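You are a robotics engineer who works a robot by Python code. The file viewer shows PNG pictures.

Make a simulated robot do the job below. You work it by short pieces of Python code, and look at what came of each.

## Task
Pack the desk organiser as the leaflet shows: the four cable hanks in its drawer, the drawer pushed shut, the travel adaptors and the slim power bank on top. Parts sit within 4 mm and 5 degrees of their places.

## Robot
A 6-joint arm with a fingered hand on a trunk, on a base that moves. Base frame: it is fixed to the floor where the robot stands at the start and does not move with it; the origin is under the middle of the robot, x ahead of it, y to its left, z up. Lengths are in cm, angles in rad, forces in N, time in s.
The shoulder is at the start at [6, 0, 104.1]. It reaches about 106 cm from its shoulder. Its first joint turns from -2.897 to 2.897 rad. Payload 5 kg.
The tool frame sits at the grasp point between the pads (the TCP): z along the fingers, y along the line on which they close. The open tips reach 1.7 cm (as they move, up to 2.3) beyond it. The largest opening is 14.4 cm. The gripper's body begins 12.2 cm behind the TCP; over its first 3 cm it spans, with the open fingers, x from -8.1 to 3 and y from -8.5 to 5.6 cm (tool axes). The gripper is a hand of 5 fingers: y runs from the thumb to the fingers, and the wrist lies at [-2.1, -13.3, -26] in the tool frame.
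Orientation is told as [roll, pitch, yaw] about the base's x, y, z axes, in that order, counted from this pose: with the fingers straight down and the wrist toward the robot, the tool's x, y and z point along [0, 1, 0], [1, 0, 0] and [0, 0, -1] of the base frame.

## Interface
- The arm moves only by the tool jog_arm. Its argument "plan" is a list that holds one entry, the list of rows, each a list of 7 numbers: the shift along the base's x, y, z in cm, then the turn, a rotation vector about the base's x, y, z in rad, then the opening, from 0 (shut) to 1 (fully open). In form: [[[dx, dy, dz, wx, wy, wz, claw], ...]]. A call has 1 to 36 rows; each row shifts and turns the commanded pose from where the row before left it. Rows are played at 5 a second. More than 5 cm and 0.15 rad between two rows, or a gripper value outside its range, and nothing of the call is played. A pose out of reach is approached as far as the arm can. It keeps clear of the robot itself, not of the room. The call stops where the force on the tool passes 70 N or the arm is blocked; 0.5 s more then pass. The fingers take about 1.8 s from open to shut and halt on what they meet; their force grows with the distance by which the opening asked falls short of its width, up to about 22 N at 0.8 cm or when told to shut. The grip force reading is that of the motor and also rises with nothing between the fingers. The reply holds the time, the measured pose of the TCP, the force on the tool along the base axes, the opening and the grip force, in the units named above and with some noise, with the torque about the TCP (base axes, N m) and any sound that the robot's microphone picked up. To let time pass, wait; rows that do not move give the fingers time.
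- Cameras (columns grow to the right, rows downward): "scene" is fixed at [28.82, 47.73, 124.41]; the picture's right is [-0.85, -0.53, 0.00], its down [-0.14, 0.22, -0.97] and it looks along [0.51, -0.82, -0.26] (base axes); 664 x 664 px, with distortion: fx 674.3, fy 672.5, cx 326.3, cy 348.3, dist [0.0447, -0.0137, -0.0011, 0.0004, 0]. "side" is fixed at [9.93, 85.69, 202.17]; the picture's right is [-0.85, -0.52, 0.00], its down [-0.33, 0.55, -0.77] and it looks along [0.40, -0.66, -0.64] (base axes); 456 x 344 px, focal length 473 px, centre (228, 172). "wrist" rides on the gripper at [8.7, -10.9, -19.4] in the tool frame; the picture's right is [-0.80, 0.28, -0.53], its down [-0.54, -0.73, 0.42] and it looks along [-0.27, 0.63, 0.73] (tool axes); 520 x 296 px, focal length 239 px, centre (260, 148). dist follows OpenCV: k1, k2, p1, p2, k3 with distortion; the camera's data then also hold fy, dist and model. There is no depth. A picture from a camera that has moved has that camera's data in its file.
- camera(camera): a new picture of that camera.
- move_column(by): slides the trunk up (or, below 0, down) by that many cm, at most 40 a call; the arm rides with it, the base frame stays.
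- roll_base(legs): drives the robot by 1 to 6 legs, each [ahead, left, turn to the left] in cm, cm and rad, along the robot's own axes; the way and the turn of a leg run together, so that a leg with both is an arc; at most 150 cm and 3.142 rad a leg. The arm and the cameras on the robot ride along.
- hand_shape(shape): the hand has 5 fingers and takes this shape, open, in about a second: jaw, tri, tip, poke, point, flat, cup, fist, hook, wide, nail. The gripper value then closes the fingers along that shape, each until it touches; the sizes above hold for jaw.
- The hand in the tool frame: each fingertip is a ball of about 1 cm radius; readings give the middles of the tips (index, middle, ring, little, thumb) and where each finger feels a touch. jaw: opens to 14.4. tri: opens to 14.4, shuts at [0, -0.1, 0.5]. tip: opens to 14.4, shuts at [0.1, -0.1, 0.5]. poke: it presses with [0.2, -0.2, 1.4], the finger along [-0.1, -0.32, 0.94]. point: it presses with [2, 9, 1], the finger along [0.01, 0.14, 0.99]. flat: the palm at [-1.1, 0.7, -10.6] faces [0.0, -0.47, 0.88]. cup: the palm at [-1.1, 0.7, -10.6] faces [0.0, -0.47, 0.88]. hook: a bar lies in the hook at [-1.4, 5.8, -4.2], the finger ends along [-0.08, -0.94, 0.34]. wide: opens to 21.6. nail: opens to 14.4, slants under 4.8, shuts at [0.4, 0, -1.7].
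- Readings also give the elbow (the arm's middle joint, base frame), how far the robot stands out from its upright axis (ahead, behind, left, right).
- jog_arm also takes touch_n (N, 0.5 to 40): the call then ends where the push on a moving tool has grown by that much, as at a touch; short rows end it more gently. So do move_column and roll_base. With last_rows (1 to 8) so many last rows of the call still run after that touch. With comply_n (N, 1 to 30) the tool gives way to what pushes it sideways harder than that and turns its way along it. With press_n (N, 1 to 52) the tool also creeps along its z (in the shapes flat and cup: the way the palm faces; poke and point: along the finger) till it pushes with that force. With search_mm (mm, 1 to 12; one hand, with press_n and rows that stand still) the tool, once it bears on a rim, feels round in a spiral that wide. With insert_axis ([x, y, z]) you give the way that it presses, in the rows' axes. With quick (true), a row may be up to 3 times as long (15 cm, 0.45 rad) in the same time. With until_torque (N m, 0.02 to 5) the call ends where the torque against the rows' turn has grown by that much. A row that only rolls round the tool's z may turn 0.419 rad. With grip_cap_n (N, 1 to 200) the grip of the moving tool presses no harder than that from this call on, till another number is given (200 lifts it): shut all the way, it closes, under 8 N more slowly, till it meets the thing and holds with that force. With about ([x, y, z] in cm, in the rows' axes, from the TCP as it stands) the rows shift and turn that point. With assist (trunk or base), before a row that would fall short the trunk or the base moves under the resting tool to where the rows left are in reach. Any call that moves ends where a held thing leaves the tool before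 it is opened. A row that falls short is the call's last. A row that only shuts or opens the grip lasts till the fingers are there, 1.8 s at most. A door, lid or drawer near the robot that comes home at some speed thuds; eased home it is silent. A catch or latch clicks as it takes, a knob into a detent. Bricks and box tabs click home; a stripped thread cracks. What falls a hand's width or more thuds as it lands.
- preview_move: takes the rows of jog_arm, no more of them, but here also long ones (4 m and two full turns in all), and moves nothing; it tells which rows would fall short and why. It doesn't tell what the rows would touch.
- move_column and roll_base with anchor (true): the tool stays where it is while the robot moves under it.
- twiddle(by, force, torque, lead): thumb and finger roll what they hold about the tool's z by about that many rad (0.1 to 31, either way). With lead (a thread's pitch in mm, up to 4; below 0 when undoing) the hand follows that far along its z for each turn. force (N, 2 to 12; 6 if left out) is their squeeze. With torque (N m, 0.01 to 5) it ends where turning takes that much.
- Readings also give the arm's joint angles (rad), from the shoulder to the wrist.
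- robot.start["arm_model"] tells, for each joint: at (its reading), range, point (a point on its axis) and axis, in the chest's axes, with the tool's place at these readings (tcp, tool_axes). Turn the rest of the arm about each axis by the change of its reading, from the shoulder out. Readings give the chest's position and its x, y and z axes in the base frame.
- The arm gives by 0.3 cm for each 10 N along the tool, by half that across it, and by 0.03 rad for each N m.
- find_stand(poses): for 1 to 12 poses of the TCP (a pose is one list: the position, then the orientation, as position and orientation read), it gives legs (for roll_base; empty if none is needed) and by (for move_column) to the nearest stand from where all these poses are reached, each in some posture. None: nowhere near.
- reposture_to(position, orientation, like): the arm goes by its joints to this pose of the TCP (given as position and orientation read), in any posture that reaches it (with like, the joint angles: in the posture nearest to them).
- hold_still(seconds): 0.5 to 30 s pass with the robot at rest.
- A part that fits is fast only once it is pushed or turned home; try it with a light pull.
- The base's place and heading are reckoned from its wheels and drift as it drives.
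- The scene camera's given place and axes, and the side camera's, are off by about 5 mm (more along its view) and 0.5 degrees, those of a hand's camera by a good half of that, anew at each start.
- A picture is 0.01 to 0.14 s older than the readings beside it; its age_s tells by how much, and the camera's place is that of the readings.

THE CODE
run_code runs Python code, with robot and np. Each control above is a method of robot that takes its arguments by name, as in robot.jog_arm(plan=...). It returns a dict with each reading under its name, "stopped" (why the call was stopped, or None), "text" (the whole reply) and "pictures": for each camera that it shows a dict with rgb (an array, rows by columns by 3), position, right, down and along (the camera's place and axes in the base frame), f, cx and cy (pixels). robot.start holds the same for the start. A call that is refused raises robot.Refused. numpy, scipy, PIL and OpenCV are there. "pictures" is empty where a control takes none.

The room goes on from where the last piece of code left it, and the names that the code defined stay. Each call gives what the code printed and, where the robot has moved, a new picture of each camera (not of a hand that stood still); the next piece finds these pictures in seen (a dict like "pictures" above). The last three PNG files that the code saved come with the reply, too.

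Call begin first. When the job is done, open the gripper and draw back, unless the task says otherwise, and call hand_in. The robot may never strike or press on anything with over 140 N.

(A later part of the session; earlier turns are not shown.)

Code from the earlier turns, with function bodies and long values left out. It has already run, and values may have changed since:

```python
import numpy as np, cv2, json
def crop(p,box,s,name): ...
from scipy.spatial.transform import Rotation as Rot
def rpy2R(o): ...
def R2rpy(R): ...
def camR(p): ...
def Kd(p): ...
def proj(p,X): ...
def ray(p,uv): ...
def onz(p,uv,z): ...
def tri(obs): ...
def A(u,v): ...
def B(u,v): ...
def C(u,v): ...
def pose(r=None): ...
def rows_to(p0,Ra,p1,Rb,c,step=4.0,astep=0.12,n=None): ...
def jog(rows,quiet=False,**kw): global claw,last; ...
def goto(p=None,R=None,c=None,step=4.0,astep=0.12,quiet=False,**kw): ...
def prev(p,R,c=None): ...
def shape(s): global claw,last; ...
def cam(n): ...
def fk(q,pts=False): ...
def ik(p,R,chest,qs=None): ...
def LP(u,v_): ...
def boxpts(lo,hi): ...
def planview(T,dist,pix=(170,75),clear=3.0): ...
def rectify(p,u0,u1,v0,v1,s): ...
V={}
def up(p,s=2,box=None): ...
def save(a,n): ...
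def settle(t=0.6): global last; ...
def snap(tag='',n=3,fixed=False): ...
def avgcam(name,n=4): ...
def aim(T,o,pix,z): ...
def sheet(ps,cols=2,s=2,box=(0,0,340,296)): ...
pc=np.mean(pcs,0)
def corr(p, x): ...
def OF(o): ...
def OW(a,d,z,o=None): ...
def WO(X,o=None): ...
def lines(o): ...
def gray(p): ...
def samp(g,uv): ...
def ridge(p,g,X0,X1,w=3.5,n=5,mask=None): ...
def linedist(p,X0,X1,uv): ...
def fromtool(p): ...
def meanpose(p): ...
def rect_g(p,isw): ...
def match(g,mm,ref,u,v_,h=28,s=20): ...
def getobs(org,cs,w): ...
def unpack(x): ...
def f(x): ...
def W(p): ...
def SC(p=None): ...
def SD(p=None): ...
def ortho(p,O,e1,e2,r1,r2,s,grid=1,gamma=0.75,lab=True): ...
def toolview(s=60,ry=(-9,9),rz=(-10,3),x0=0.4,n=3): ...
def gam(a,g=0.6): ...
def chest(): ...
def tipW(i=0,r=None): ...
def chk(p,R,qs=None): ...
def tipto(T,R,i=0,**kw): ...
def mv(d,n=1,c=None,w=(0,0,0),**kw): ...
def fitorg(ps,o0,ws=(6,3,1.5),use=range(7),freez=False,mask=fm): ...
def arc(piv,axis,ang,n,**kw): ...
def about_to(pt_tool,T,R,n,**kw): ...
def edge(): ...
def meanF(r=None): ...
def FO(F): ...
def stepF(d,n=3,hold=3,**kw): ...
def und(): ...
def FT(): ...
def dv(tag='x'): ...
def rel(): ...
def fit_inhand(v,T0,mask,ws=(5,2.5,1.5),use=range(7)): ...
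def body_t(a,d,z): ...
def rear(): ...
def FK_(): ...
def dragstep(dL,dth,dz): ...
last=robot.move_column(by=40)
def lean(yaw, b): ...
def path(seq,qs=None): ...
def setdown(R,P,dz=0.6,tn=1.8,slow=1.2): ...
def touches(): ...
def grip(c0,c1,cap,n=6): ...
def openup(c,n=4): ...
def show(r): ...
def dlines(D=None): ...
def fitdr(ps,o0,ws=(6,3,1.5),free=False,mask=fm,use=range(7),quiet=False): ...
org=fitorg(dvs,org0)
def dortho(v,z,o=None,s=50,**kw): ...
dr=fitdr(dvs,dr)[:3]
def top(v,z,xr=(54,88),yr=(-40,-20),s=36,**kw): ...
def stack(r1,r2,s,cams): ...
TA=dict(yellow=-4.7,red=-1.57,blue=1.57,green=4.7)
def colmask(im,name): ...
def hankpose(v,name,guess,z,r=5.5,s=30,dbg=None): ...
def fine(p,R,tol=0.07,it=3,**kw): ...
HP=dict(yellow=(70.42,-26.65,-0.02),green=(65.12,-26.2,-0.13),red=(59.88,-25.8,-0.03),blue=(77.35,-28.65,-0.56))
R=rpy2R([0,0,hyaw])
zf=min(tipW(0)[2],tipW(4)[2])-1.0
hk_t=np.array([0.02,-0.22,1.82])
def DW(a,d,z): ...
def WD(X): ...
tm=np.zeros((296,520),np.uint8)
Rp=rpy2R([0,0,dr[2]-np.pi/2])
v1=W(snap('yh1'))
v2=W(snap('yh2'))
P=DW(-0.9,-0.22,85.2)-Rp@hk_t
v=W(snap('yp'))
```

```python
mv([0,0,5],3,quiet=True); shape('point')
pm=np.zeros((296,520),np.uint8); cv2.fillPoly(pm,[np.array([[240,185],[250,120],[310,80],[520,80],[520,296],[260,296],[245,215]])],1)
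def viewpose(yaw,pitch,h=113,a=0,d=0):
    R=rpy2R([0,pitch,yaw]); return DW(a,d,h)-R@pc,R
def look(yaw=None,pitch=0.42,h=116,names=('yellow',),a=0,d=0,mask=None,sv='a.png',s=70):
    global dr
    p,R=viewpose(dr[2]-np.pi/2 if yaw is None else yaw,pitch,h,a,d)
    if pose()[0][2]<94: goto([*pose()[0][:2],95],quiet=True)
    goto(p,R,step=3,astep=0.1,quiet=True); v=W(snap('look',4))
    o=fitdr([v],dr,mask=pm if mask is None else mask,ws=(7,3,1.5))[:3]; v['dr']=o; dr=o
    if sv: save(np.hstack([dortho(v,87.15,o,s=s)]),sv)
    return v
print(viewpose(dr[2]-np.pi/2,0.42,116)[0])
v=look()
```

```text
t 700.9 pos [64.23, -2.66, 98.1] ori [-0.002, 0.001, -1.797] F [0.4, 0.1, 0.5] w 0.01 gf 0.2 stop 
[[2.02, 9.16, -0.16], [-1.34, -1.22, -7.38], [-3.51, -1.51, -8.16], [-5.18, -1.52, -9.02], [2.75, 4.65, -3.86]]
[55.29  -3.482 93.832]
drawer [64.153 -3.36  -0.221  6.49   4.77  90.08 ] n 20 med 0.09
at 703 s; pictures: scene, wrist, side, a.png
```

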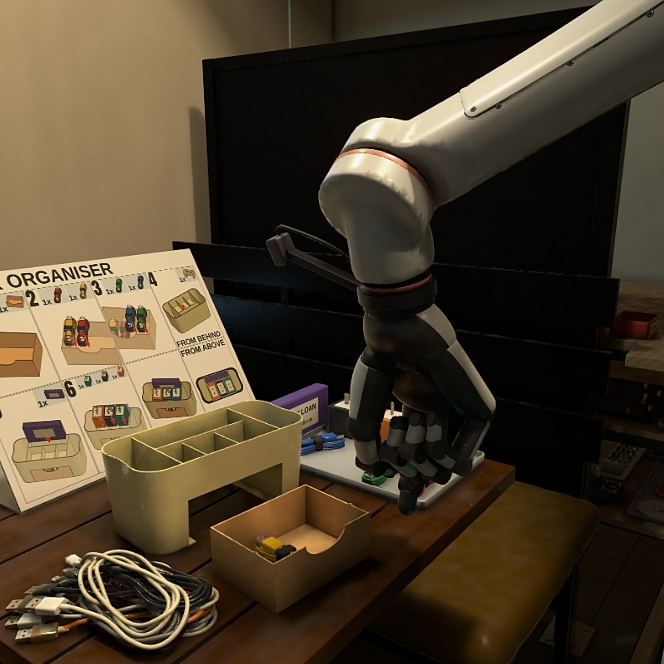

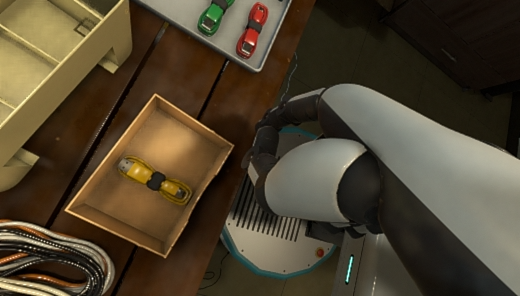

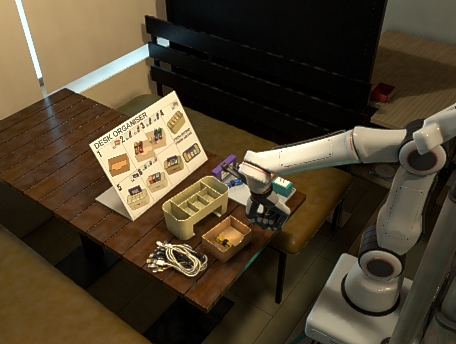

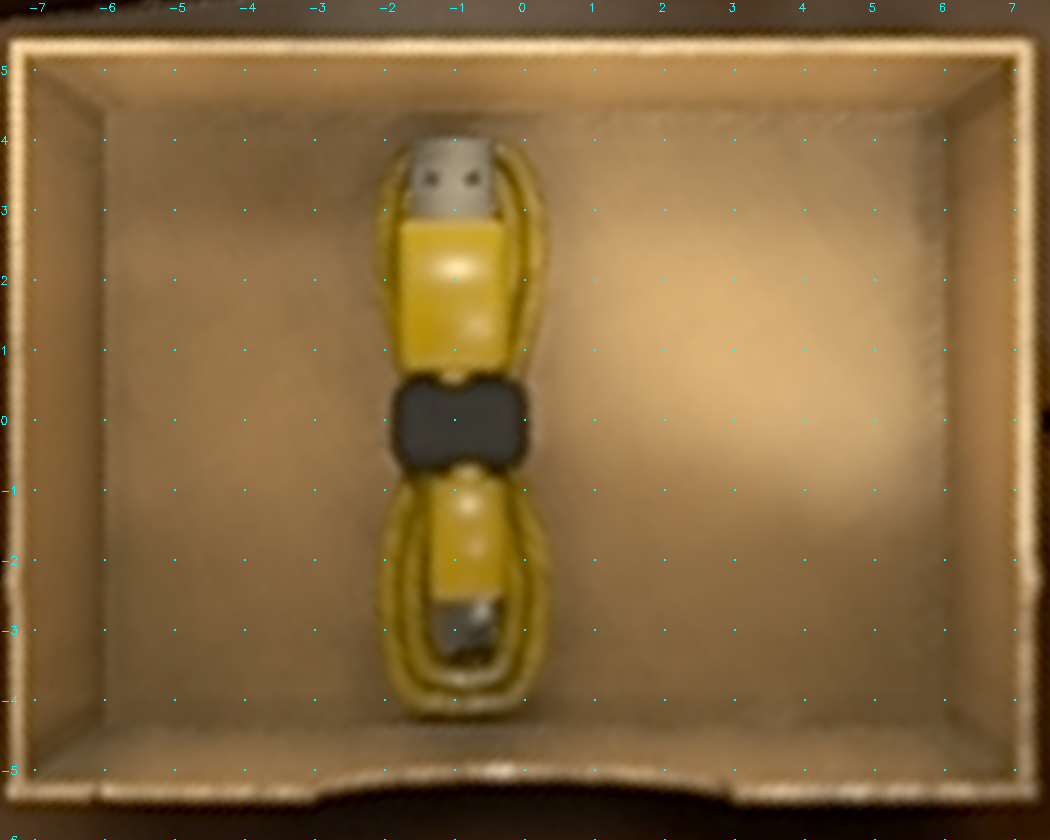

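```python
FT0=np.array([1.98,8.95,-0.08])
def touch_of(i=0,r=None):
    r=r or last
    for l in r['text'].split('\n'):
        if l.startswith('touch:'):
            t=eval(l.split(':')[1].replace('-,','None,').replace('-]','None]')); return t[i]
def tip_down(a,d,ztop,R,ft=FT0,press=0.04,maxd=0.8):
    P=DW(a,d,ztop+0.97)-R@ft
    goto(P+[0,0,6.5],R,step=3,astep=0.1,quiet=True); goto(P+[0,0,1.5],R,step=1.5,quiet=True,touch_n=4); fine(P+[0,0,0.35],R,tol=0.1,it=2)
    for i in range(int(maxd/0.08)):
        if touch_of(): break
        mv([0,0,-0.08],1,quiet=True); settle(0.6)
    if press: mv([0,0,-press],1,quiet=True)
    settle(1.0); print('tip',WD(tipW()),touch_of(),meanF())
def tip_drag(da,dd,n=None):
    _,a_,d_=OF(dr); L=np.hypot(da,dd); n=n or max(1,int(np.ceil(L/0.8)))
    for i in range(n):
        mv((a_*da+d_*dd)/n,max(2,int(L/n/0.15)),quiet=True); settle(1.0); F=meanF()
        print('  ',WD(tipW()),touch_of() is not None,np.round([F@a_,F@d_,F[2]],2))
        if not touch_of(): mv([0,0,-0.08],1,quiet=True)
        elif F[2]>3: mv([0,0,0.06],1,quiet=True)
Rp=rpy2R([0,0,dr[2]-np.pi/2])
goto([*pose()[0][:2],96],quiet=True)
tip_down(-0.92,-0.05,87.15,Rp)
tip_drag(-1.6,0)
save(gam(up(avgcam('scene'),6,(190,450,390,620))),'b.png')
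```

```text
tip [-1.062 -0.236 88.135] [1.99, 8.88, 0.72] [-0.44 -0.01  1.42]
   [-1.935 -0.134 88.125] True [-0.31  0.22  1.54]
   [-2.494 -0.127 88.118] True [ 0.05 -0.19  1.42]
at 719 s; pictures: scene, wrist, side, b.png
```

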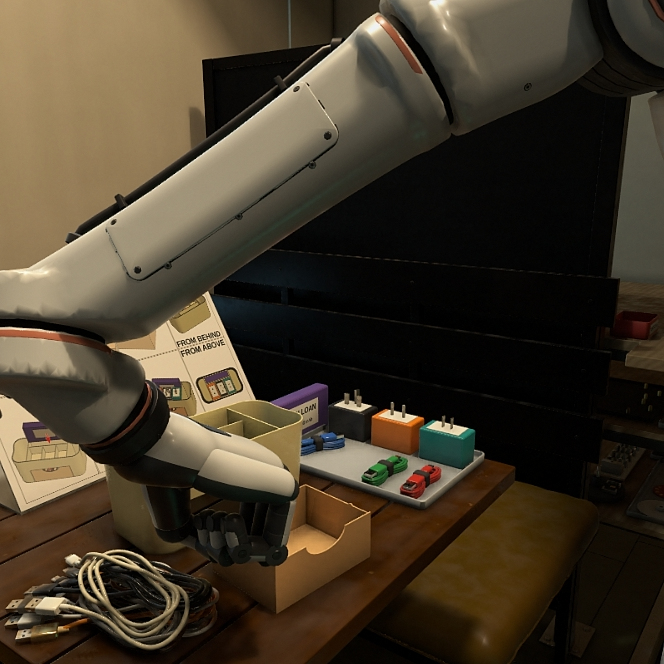

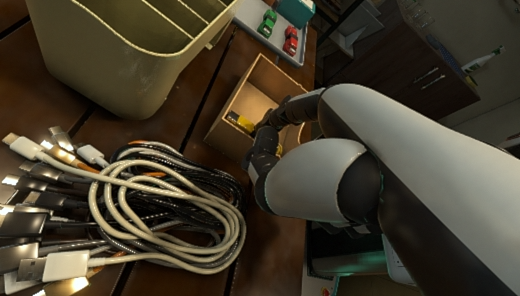

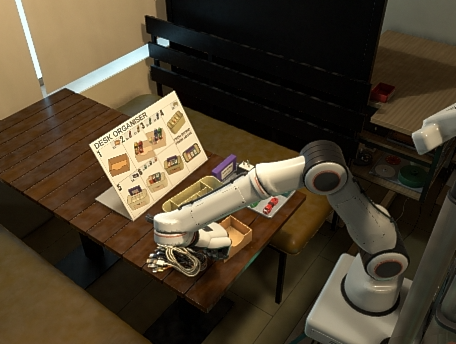

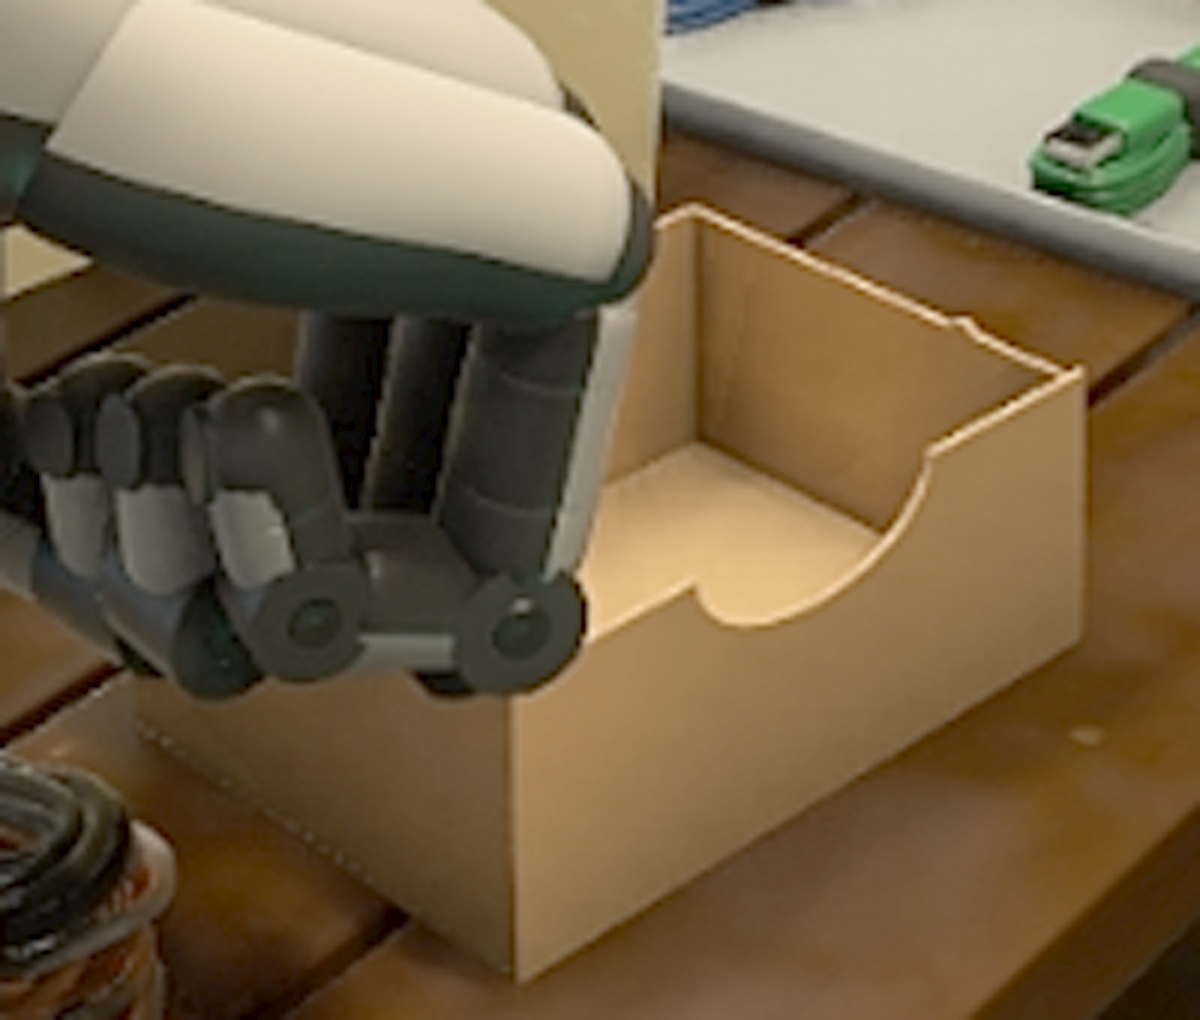

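```python
tip_drag(-2.1,0)
mv([0,0,1],4,quiet=True); mv([0,0,7],4,quiet=True)
v=look()
```

```text
[-3.371 -0.097 88.057] True [-0.08 -0.33  1.32]
   [-3.995 -0.072 88.095] True [0.33 0.13 1.88]
   [-4.608 -0.17  88.185] True [-0.66  0.12  2.22]
drawer [64.043 -3.418 -0.221  6.49   4.77  90.08 ] n 20 med 0.02
at 730 s; pictures: scene, wrist, side, a.png
```

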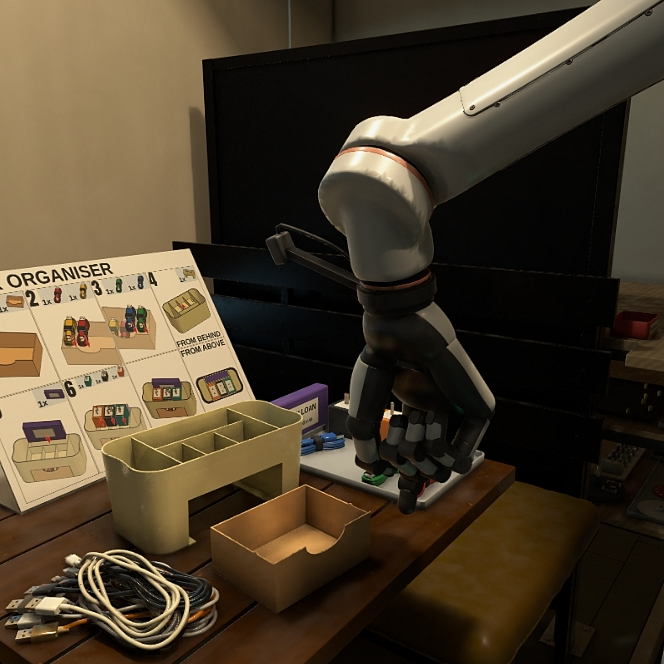

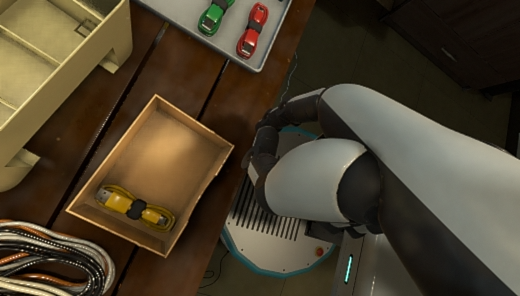

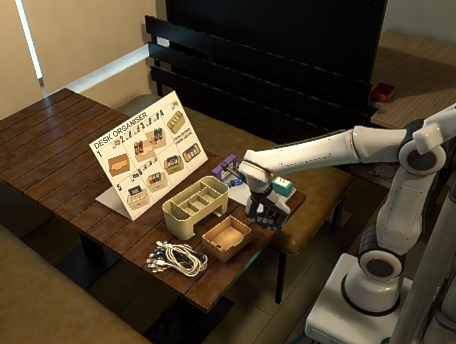

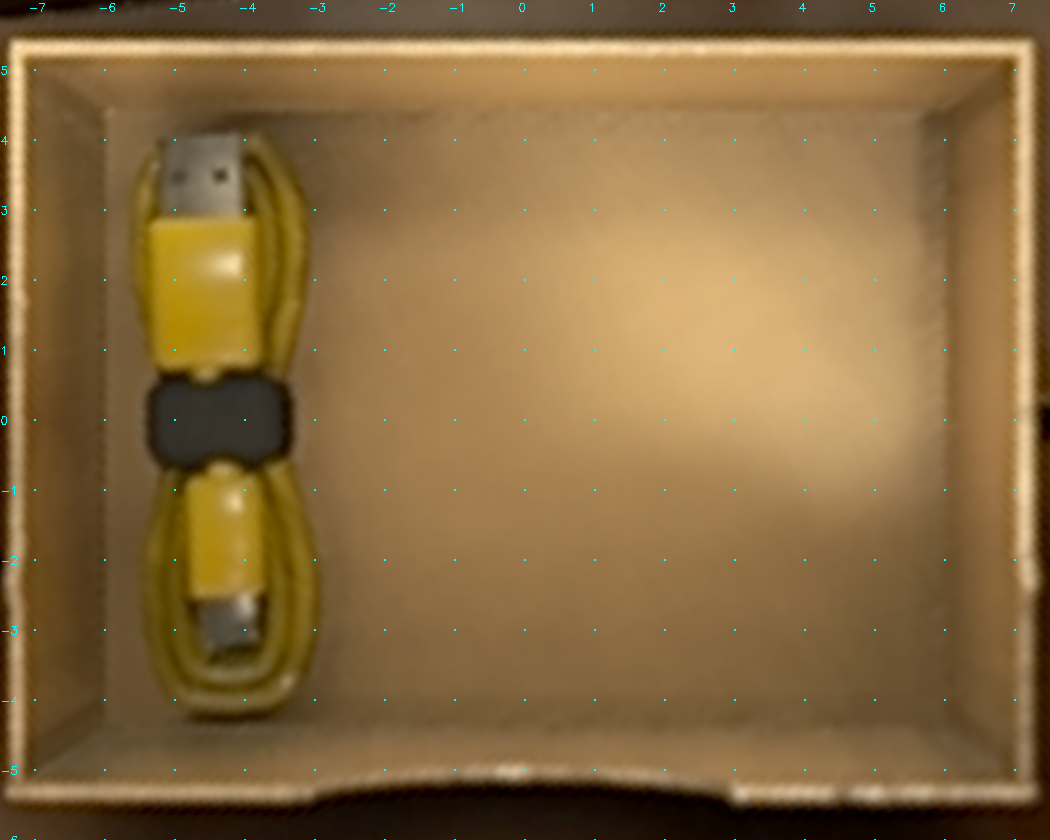

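```python
print(pose()); print(dr); print(org); print(HP); print(TA)
```

```text
(array([55.22, -3.52, 93.83]), array([[ 0.976, -0.201,  0.09 ],
       [-0.22 , -0.892,  0.396],
       [ 0.001, -0.406, -0.914]]))
[64.043 -3.418 -0.221]
[79.191 -8.075 -0.227 94.875  6.764  5.487  2.15  93.82   2.26  93.78 ]
{'yellow': (70.42, -26.65, -0.02), 'green': (65.12, -26.2, -0.13), 'red': (59.88, -25.8, -0.03), 'blue': (77.35, -28.65, -0.56)}
{'yellow': -4.7, 'red': -1.57, 'blue': 1.57, 'green': 4.7}
at 730 s; pictures: none, as the robot has not moved
```

```python
print(FT0, hk_t, list(V.keys()))
v=look()
save(np.hstack([up(cam('scene')['rgb'],1)]),'b.png')
```

```text
[ 1.98  8.95 -0.08] [ 0.02 -0.22  1.82] ['o1', 'o2', 'o3', 't1', 't2', 'c0', 'c1', 'c2', 'c3', 'c4', 'c5', 'c6', 'c7', 'push0', 'push1', 'm1', 'm2', 'tilt1', 'tilt2', 't', 'corner', 'corner2', 'corner3', 'x', 'q1', 'q2', 'inhand', 'cn', 'floor', 'inhand2', 'floor2', 'fl', 'stand', 'dr', 'tray', 'y0', 'y1', 'y2', 'yh1', 'yh2', 'yp', 'look']
drawer [64.142 -3.443 -0.22   6.49   4.77  90.08 ] n 20 med 0.0
at 732 s; pictures: scene, wrist, side, a.png, b.png
```

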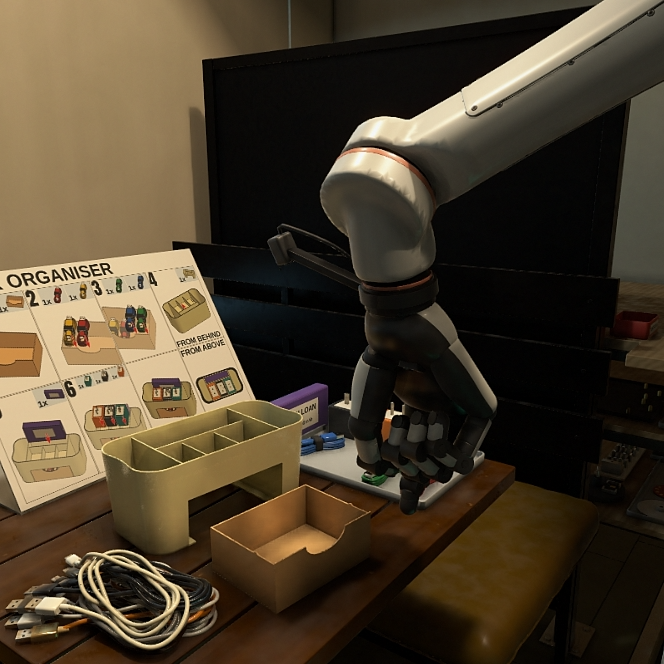

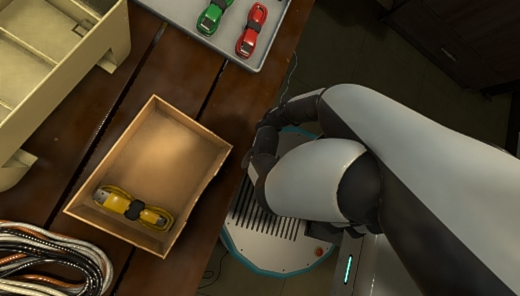

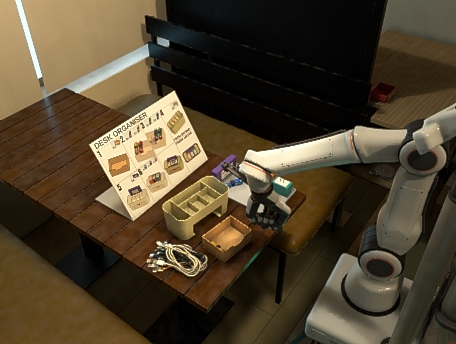

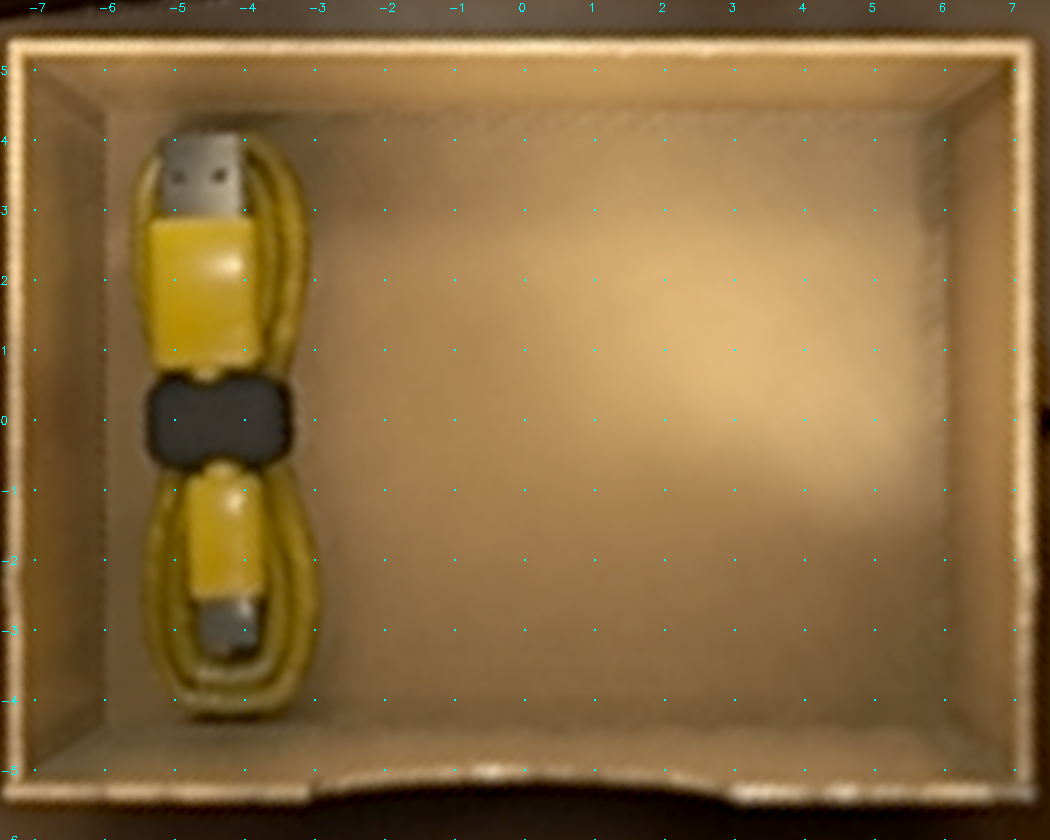

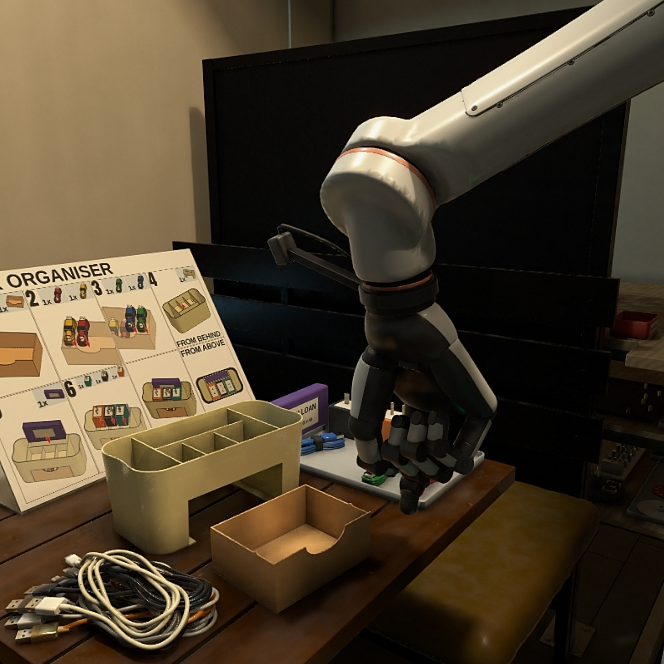

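```python
Rp=rpy2R([0,0,dr[2]-np.pi/2])
goto([*pose()[0][:2],96],quiet=True)
tip_down(-4.3,-0.05,87.15,Rp)
tip_drag(-0.5,0.03)
mv([0,0,8],4,quiet=True)
v=look()
```

```text
tip [-4.397 -0.068 88.137] [1.95, 8.85, 0.95] [ 0.12 -0.28  0.76]
   [-4.953 -0.008 88.067] True [0.15 0.01 0.88]
drawer [64.071 -3.488 -0.222  6.49   4.77  90.08 ] n 20 med 0.1
at 750 s; pictures: scene, wrist, side, a.png
```

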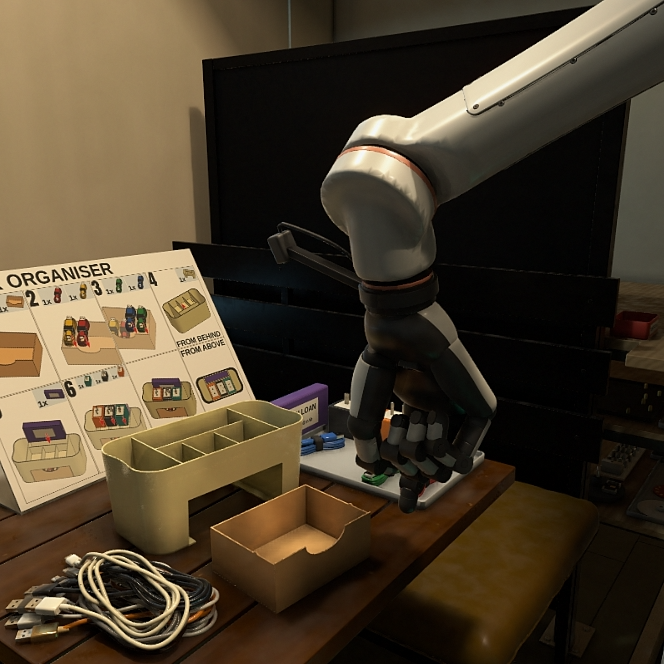

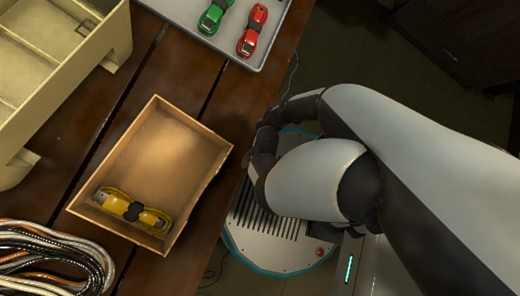

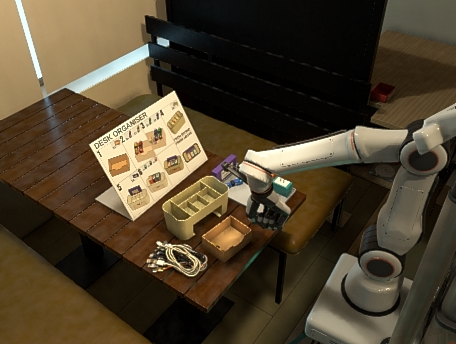

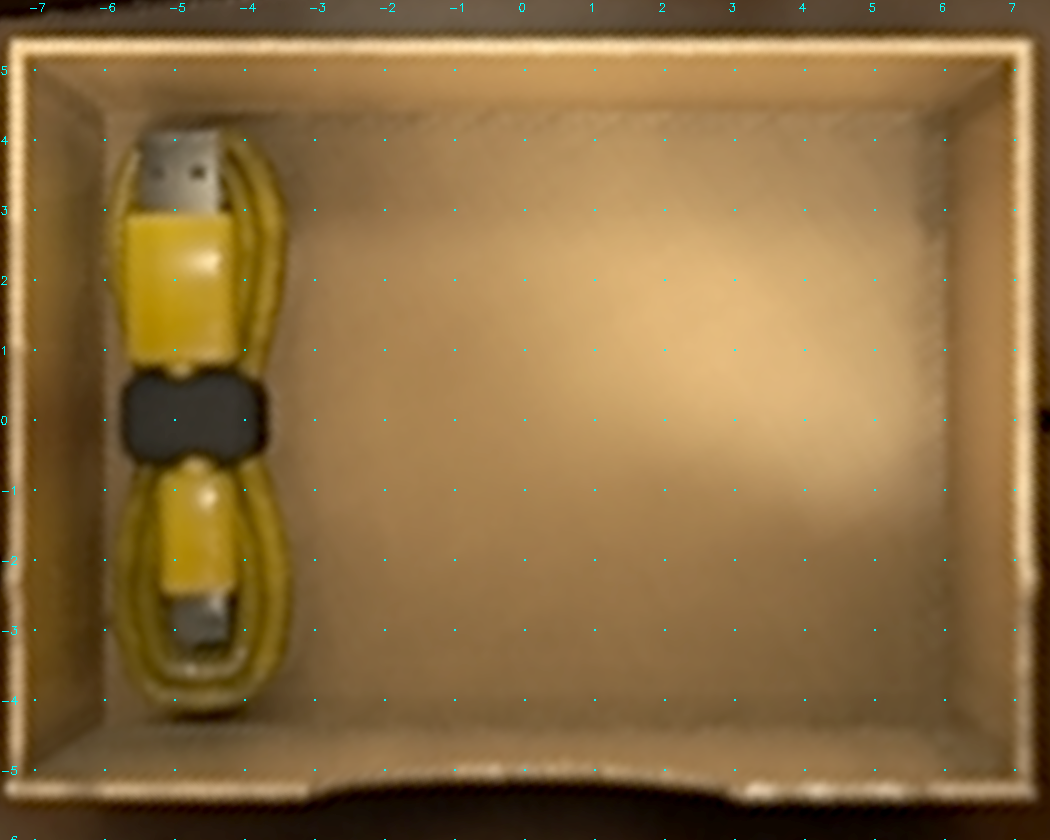

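```python
goto([60,-12,102],rpy2R([0,0.1,-1.0]),quiet=True)
shape('tip')
x,y,yw=HP['red']; Rk=rpy2R([0,0,yw]); Pk=np.array([x,y,87.35])-Rk@[0.05,-0.07,0]
path([(pose()[0],pose()[1]),(Pk+[0,0,12],Rk),(Pk,Rk)])
goto(Pk+[0,0,12],Rk,c=0.23,quiet=True); v=W(snap('r0',4)); print(pose()[0],last['fingertips'])
dbg=[]
for n_ in ['red','green','blue']:
    print(n_,hankpose(v,n_,HP[n_],86.6,dbg=dbg))
save(top(v,87.3,xr=(54,84),yr=(-40,-20),s=36),'a.png')
```

```text
t 752.6 pos [60.05, -12.01, 101.82] ori [-0.005, 0.103, -0.999] F [-0.6, 1.0, -0.6] w 12.96 gf 0.0 stop 
[[0.12, 8.07, 0.4], [-1.16, -0.56, -6.69], [-3.43, -1.07, -8.0], [-5.09, -1.28, -9.08], [0.17, -7.66, 0.42]]
[ 60.05 -12.01 101.82] [-0.01  0.1  -1.  ] [-0.11 -0.25  2.16 -0.91  1.23  1.01] err 0.00
[ 59.95 -25.85  99.35] [ 0.    0.   -0.03] [ 0.6  -0.22  2.24  0.38  0.75 -1.14] err 0.00
[ 59.95 -25.85  87.35] [ 0.    0.   -0.03] [ 0.6  -0.03  2.38  0.88  0.46 -1.55] err 0.00
[ 60.1  -25.79  99.48] [[0.11, 2.58, 0.54], [-1.21, -0.43, -6.71], [-3.51, -1.01, -7.79], [-5.24, -1.21, -8.77], [0.02, -2.78, 0.52]]
red [ 59.788 -25.732   1.55    8.428   2.544]
green [ 64.959 -26.15    1.435   8.478   2.789]
blue [ 77.485 -28.071   1.03    7.031   3.201]
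at 757 s; pictures: scene, wrist, side, a.png
```

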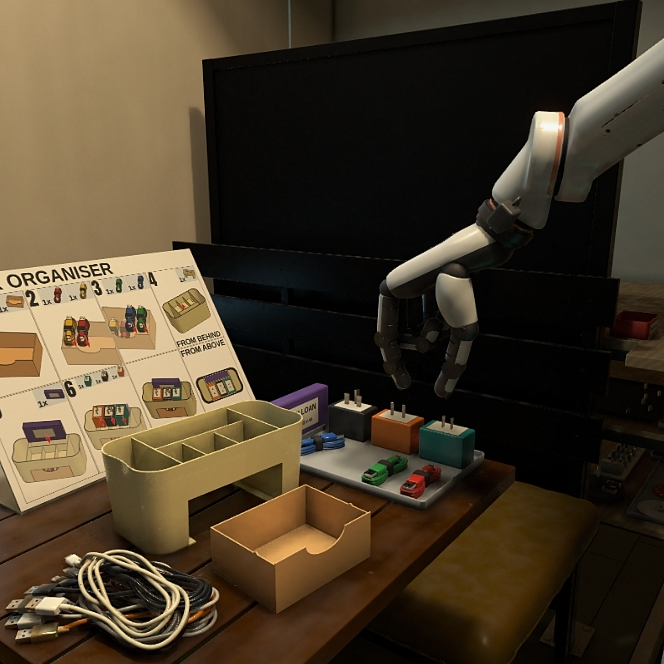

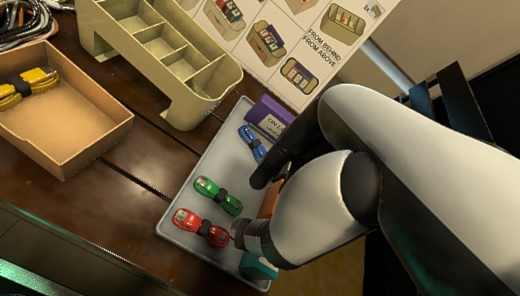

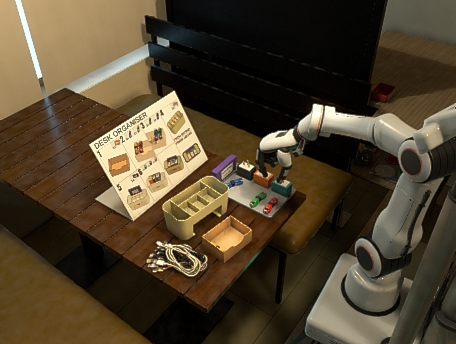

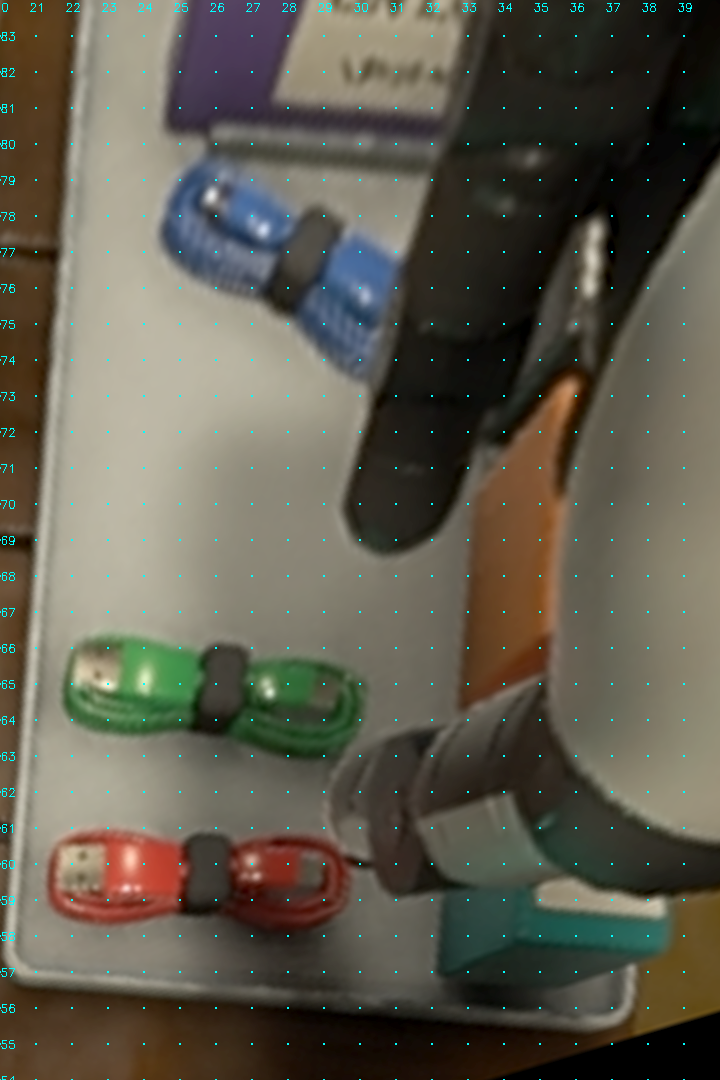

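```python
def pick(x,y,R,z=87.3,lift=10):
    P=np.array([x,y,z])-R@[0.05,-0.07,0]
    goto(P+[0,0,4],R,c=0.23,step=3,quiet=True); fine(P+[0,0,3],R,tol=0.1,it=2)
    r=goto(P+[0,0,0.2],R,step=1,quiet=True,touch_n=3); 
    print('err',fine(P,R,tol=0.08,it=2),meanF()); touches()
    grip(None,0.0,5,n=8); print(meanF(), last['fingertips'])
    g=pose()
    mv([0,0,2],4,quiet=True); mv([0,0,lift-2],4,quiet=True); settle(0.8); touches(); print(meanF())
    return g
gp=pick(59.85,-25.78,rpy2R([0,0,-0.025]))
v=W(snap('r1',3)); save(up(v['rgb'][120:296,130:400],4),'a.png')
```

```text
t 762.0 pos [59.87, -25.83, 88.08] ori [-0.007, 0.009, -0.024] F [0.0, 0.4, 0.3] w 3.64 gf 0.0 stop stopped in row 3: the force on the tool changed by as much a
   | touch: [-, -, -, -, [0.56, -3.22, 1.7]]
err [0.621 0.022 0.91 ] [-10.9    4.71  45.17]
['touch: [-, -, -, -, [0.51, -3.88, 1.78]]'] 3.5 0.1
['touch: [[0.14, -0.23, 0.77], -, -, -, [0.59, -3.8, 1.8]]'] 1.49 5.2
[-9.82  1.22 42.03] [[0.33, 0.55, 0.55], [-1.27, -0.42, -8.12], [-3.56, -0.68, -9.14], [-5.21, -0.82, -9.9], [0.09, -3.28, 0.52]]
t 771.1 pos [60.01, -25.79, 90.23] ori [-0.003, -0.014, -0.023] F [0.4, -0.5, 0.4] w 0.02 gf 0.0 stop stopped in row 3: the held thing left the tool; the commande
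[] 0.01 5.3
[ 0.09 -0.06  0.01]
at 773 s; pictures: scene, wrist, side, a.png
```

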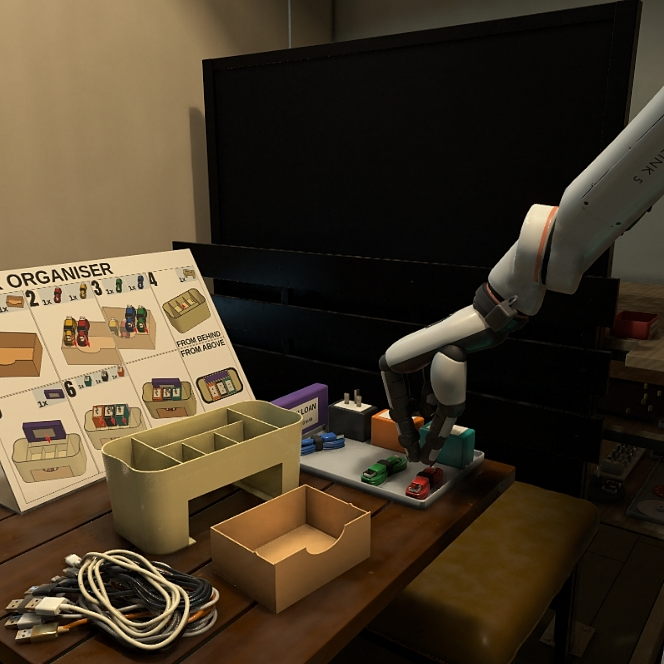

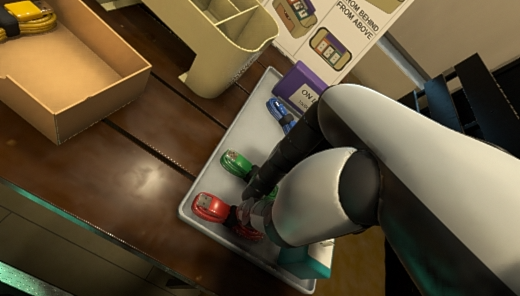

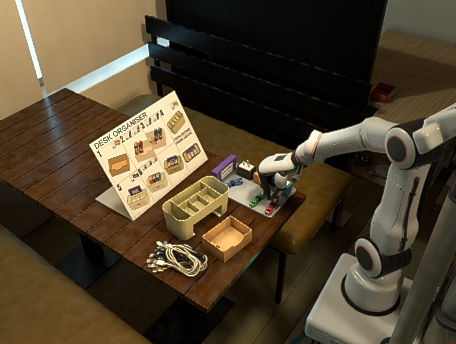

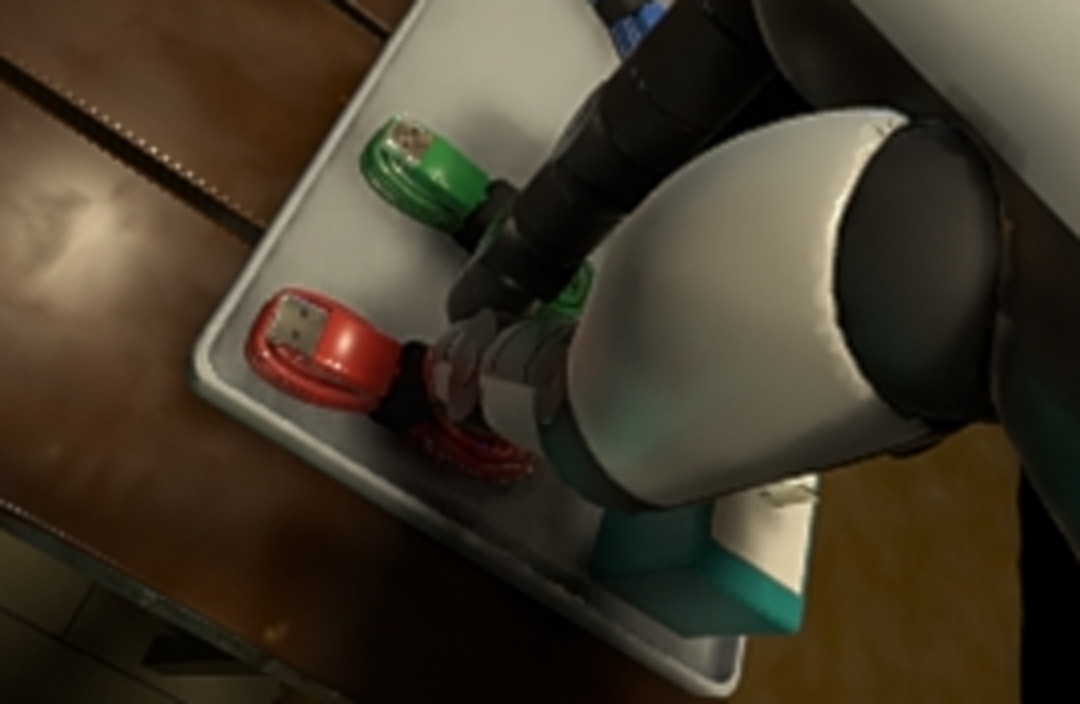

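```python
_fine=fine
def fine(p,R,tol=0.07,it=3,**kw):
    # guarded: never correct downward while a load is felt
    p=np.array(p,float); R=np.array(R,float)
    if R.shape==(3,): R=rpy2R(R)
    for i in range(it):
        settle(0.6); P_,R_=pose(); e=p-P_; w=Rot.from_matrix(R@R_.T).as_rotvec()
        if np.linalg.norm(e)<tol and np.linalg.norm(w)<0.006: break
        F=meanF()
        if F is not None and np.linalg.norm(F-FB)>2.5: print('fine: load',F); break
        k=1.0 if np.linalg.norm(e)>0.3 else 0.7
        n=int(max(2,np.ceil(np.linalg.norm(e)/(0.7 if e[2]>-0.15 else 0.12)),np.ceil(np.linalg.norm(w)/0.05)))
        kw2=dict(kw); 
        if np.linalg.norm(e)>0.2: kw2.setdefault('touch_n',3)
        r=mv(e*k,min(n,30),w=w*k,quiet=True,**kw2)
        if r['stopped']: break
    else: settle(0.5)
    return pose()[0]-p
FB=np.zeros(3)
goto([59.95,-25.85,99.35],rpy2R([0,0,-0.03]),quiet=True); openup(0.6); v=W(snap('r2',4))
for n_ in ['red','green']:
    print(n_,hankpose(v,n_,HP[n_],86.6))
save(np.hstack([top(v,87.3,xr=(54,70),yr=(-36,-19),s=36),top(v,86.4,xr=(54,70),yr=(-36,-19),s=36)]),'a.png')
save(np.hstack([top(W('r0'),87.3,xr=(54,70),yr=(-36,-19),s=36),top(W('r0'),86.4,xr=(54,70),yr=(-36,-19),s=36)]),'b.png')
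```

```text
[] 8.57 0.0
red [ 59.053 -25.477   1.615   8.473   2.555]
green [ 64.884 -26.123   1.43    8.457   2.776]
at 779 s; pictures: scene, wrist, side, a.png, b.png
```

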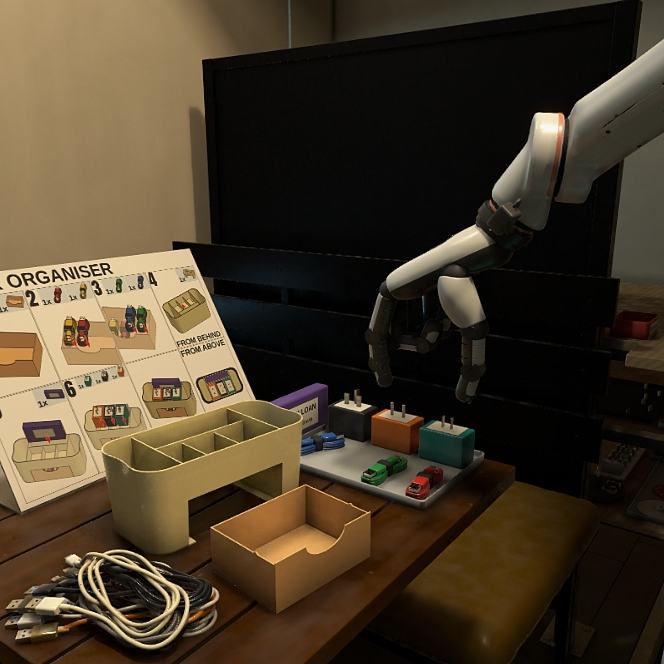

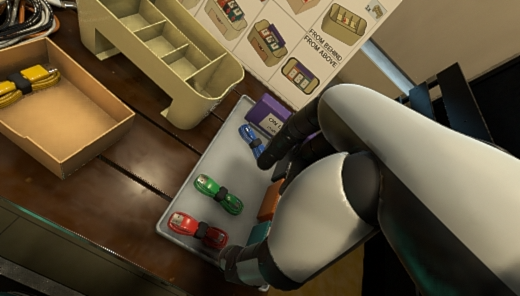

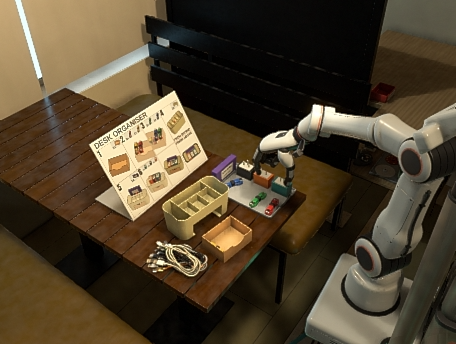

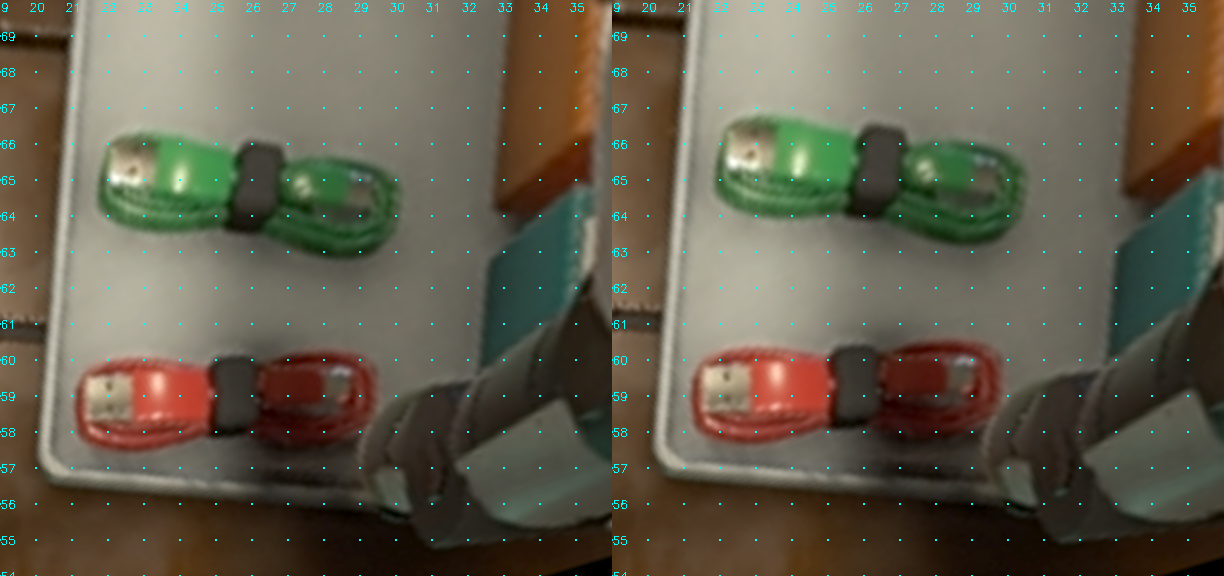

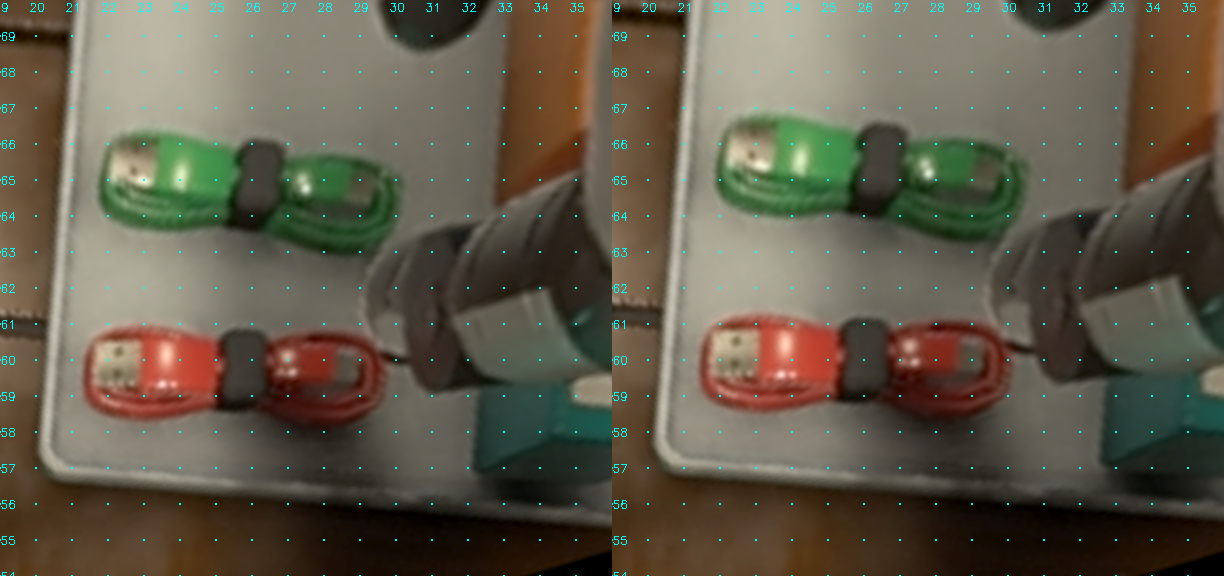

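```python
def wtip_down(x,y,ztop,R,ft=FT0,press=0.04,maxd=0.8,hi=6.5):
    P=np.array([x,y,ztop+0.97])-R@ft
    goto(P+[0,0,hi],R,step=3,astep=0.1,quiet=True); r=goto(P+[0,0,1.5],R,step=1.5,quiet=True,touch_n=4)
    if r['stopped'] and any(touch_of(i) for i in range(5)): touches(); raise Exception('early touch')
    fine(P+[0,0,0.35],R,tol=0.1,it=2)
    for i in range(int(maxd/0.08)):
        if touch_of(): break
        mv([0,0,-0.08],1,quiet=True); settle(0.6)
    if press: mv([0,0,-press],1,quiet=True)
    settle(1.0); print('tip',tipW(),touch_of(),meanF())
def wtip_drag(dx,dy,n=None):
    L=np.hypot(dx,dy); n=n or max(1,int(np.ceil(L/0.8)))
    for i in range(n):
        mv(np.array([dx,dy,0])/n,max(2,int(L/n/0.15)),quiet=True); settle(1.0); F=meanF()
        print('  ',tipW(),[touch_of(k) is not None for k in range(5)],F)
        if not touch_of(): mv([0,0,-0.08],1,quiet=True)
        elif F[2]>3: mv([0,0,0.06],1,quiet=True)
Rq=rpy2R([0,0,-1.4])
path([(np.array([x_,y_,88.4])-Rq@FT0,Rq) for x_,y_ in [(65.05,-26.15),(67.5,-26.15),(59.1,-25.5),(61.5,-25.5)]])
goto([61,-18,101],Rq,quiet=True); shape('point')
wtip_down(65.05,-26.15,87.35,Rq); wtip_drag(2.4,0.2); mv([0,0,6],3,quiet=True)
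wtip_down(59.1,-25.5,87.35,Rq); wtip_drag(2.5,-0.1); mv([0,0,8],3,quiet=True)
goto([62,-22,101],rpy2R([0,0,-0.4]),quiet=True); v=W(snap('r3',4))
for n_,g_ in [('red',(61.5,-25.5)),('green',(67.3,-26)),('blue',HP['blue'])]:
    print(n_,hankpose(v,n_,g_,86.6))
save(top(v,87.3,xr=(54,84),yr=(-40,-19),s=36),'a.png')
```

```text
[ 61.58 -17.67  88.32] [ 0.   0.  -1.4] [-0.08  0.07  2.24 -1.13  1.12  1.71] err 0.00
[ 64.03 -17.67  88.32] [ 0.   0.  -1.4] [-0.07  0.13  2.16 -1.13  1.12  1.7 ] err 0.00
[ 55.63 -17.02  88.32] [ 0.   0.  -1.4] [-0.11 -0.08  2.41 -1.13  1.12  1.75] err 0.00
[ 58.03 -17.02  88.32] [ 0.   0.  -1.4] [-0.1  -0.01  2.34 -1.13  1.12  1.74] err 0.00
t 783.2 pos [61.12, -17.96, 101.17] ori [-0.001, -0.003, -1.4] F [0.8, -0.5, 1.2] w 0.0 gf 0.0 stop 
[[1.96, 9.27, -0.24], [-1.33, -1.19, -7.41], [-3.56, -1.47, -8.58], [-5.28, -1.47, -8.74], [2.56, 4.72, -3.91]]
tip [ 64.974 -26.156  88.251] [2.03, 8.96, 0.78] [-0.1   0.18  0.94]
   [ 65.475 -26.126  88.285] [True, False, False, False, False] [-0.18 -0.22  1.55]
   [ 66.267 -26.021  88.304] [True, False, False, False, False] [-0.16  0.12  1.69]
   [ 66.776 -26.037  88.416] [False, False, False, False, False] [-0.15 -0.05  0.9 ]
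   [ 67.546 -26.037  88.302] [True, False, False, False, False] [-0.22  0.04  2.03]
tip [ 59.092 -25.439  88.294] [1.93, 8.93, 0.92] [0.25 0.16 0.84]
   [ 59.624 -25.404  88.342] [True, False, False, False, False] [-0.28  0.25  1.07]
   [ 60.3   -25.653  88.244] [True, False, False, False, False] [-0.18  0.41  1.57]
   [ 61.141 -25.684  88.175] [True, False, False, False, False] [-0.26 -0.01  1.51]
   [ 61.637 -25.54   88.195] [True, False, False, False, False] [-0.32  0.17  1.12]
red [ 61.57  -25.509   1.61    8.551   2.531]
green [ 67.22  -26.029   1.41    8.666   2.725]
blue [ 77.655 -27.67    1.09    6.302   2.924]
at 838 s; pictures: scene, wrist, side, a.png
```

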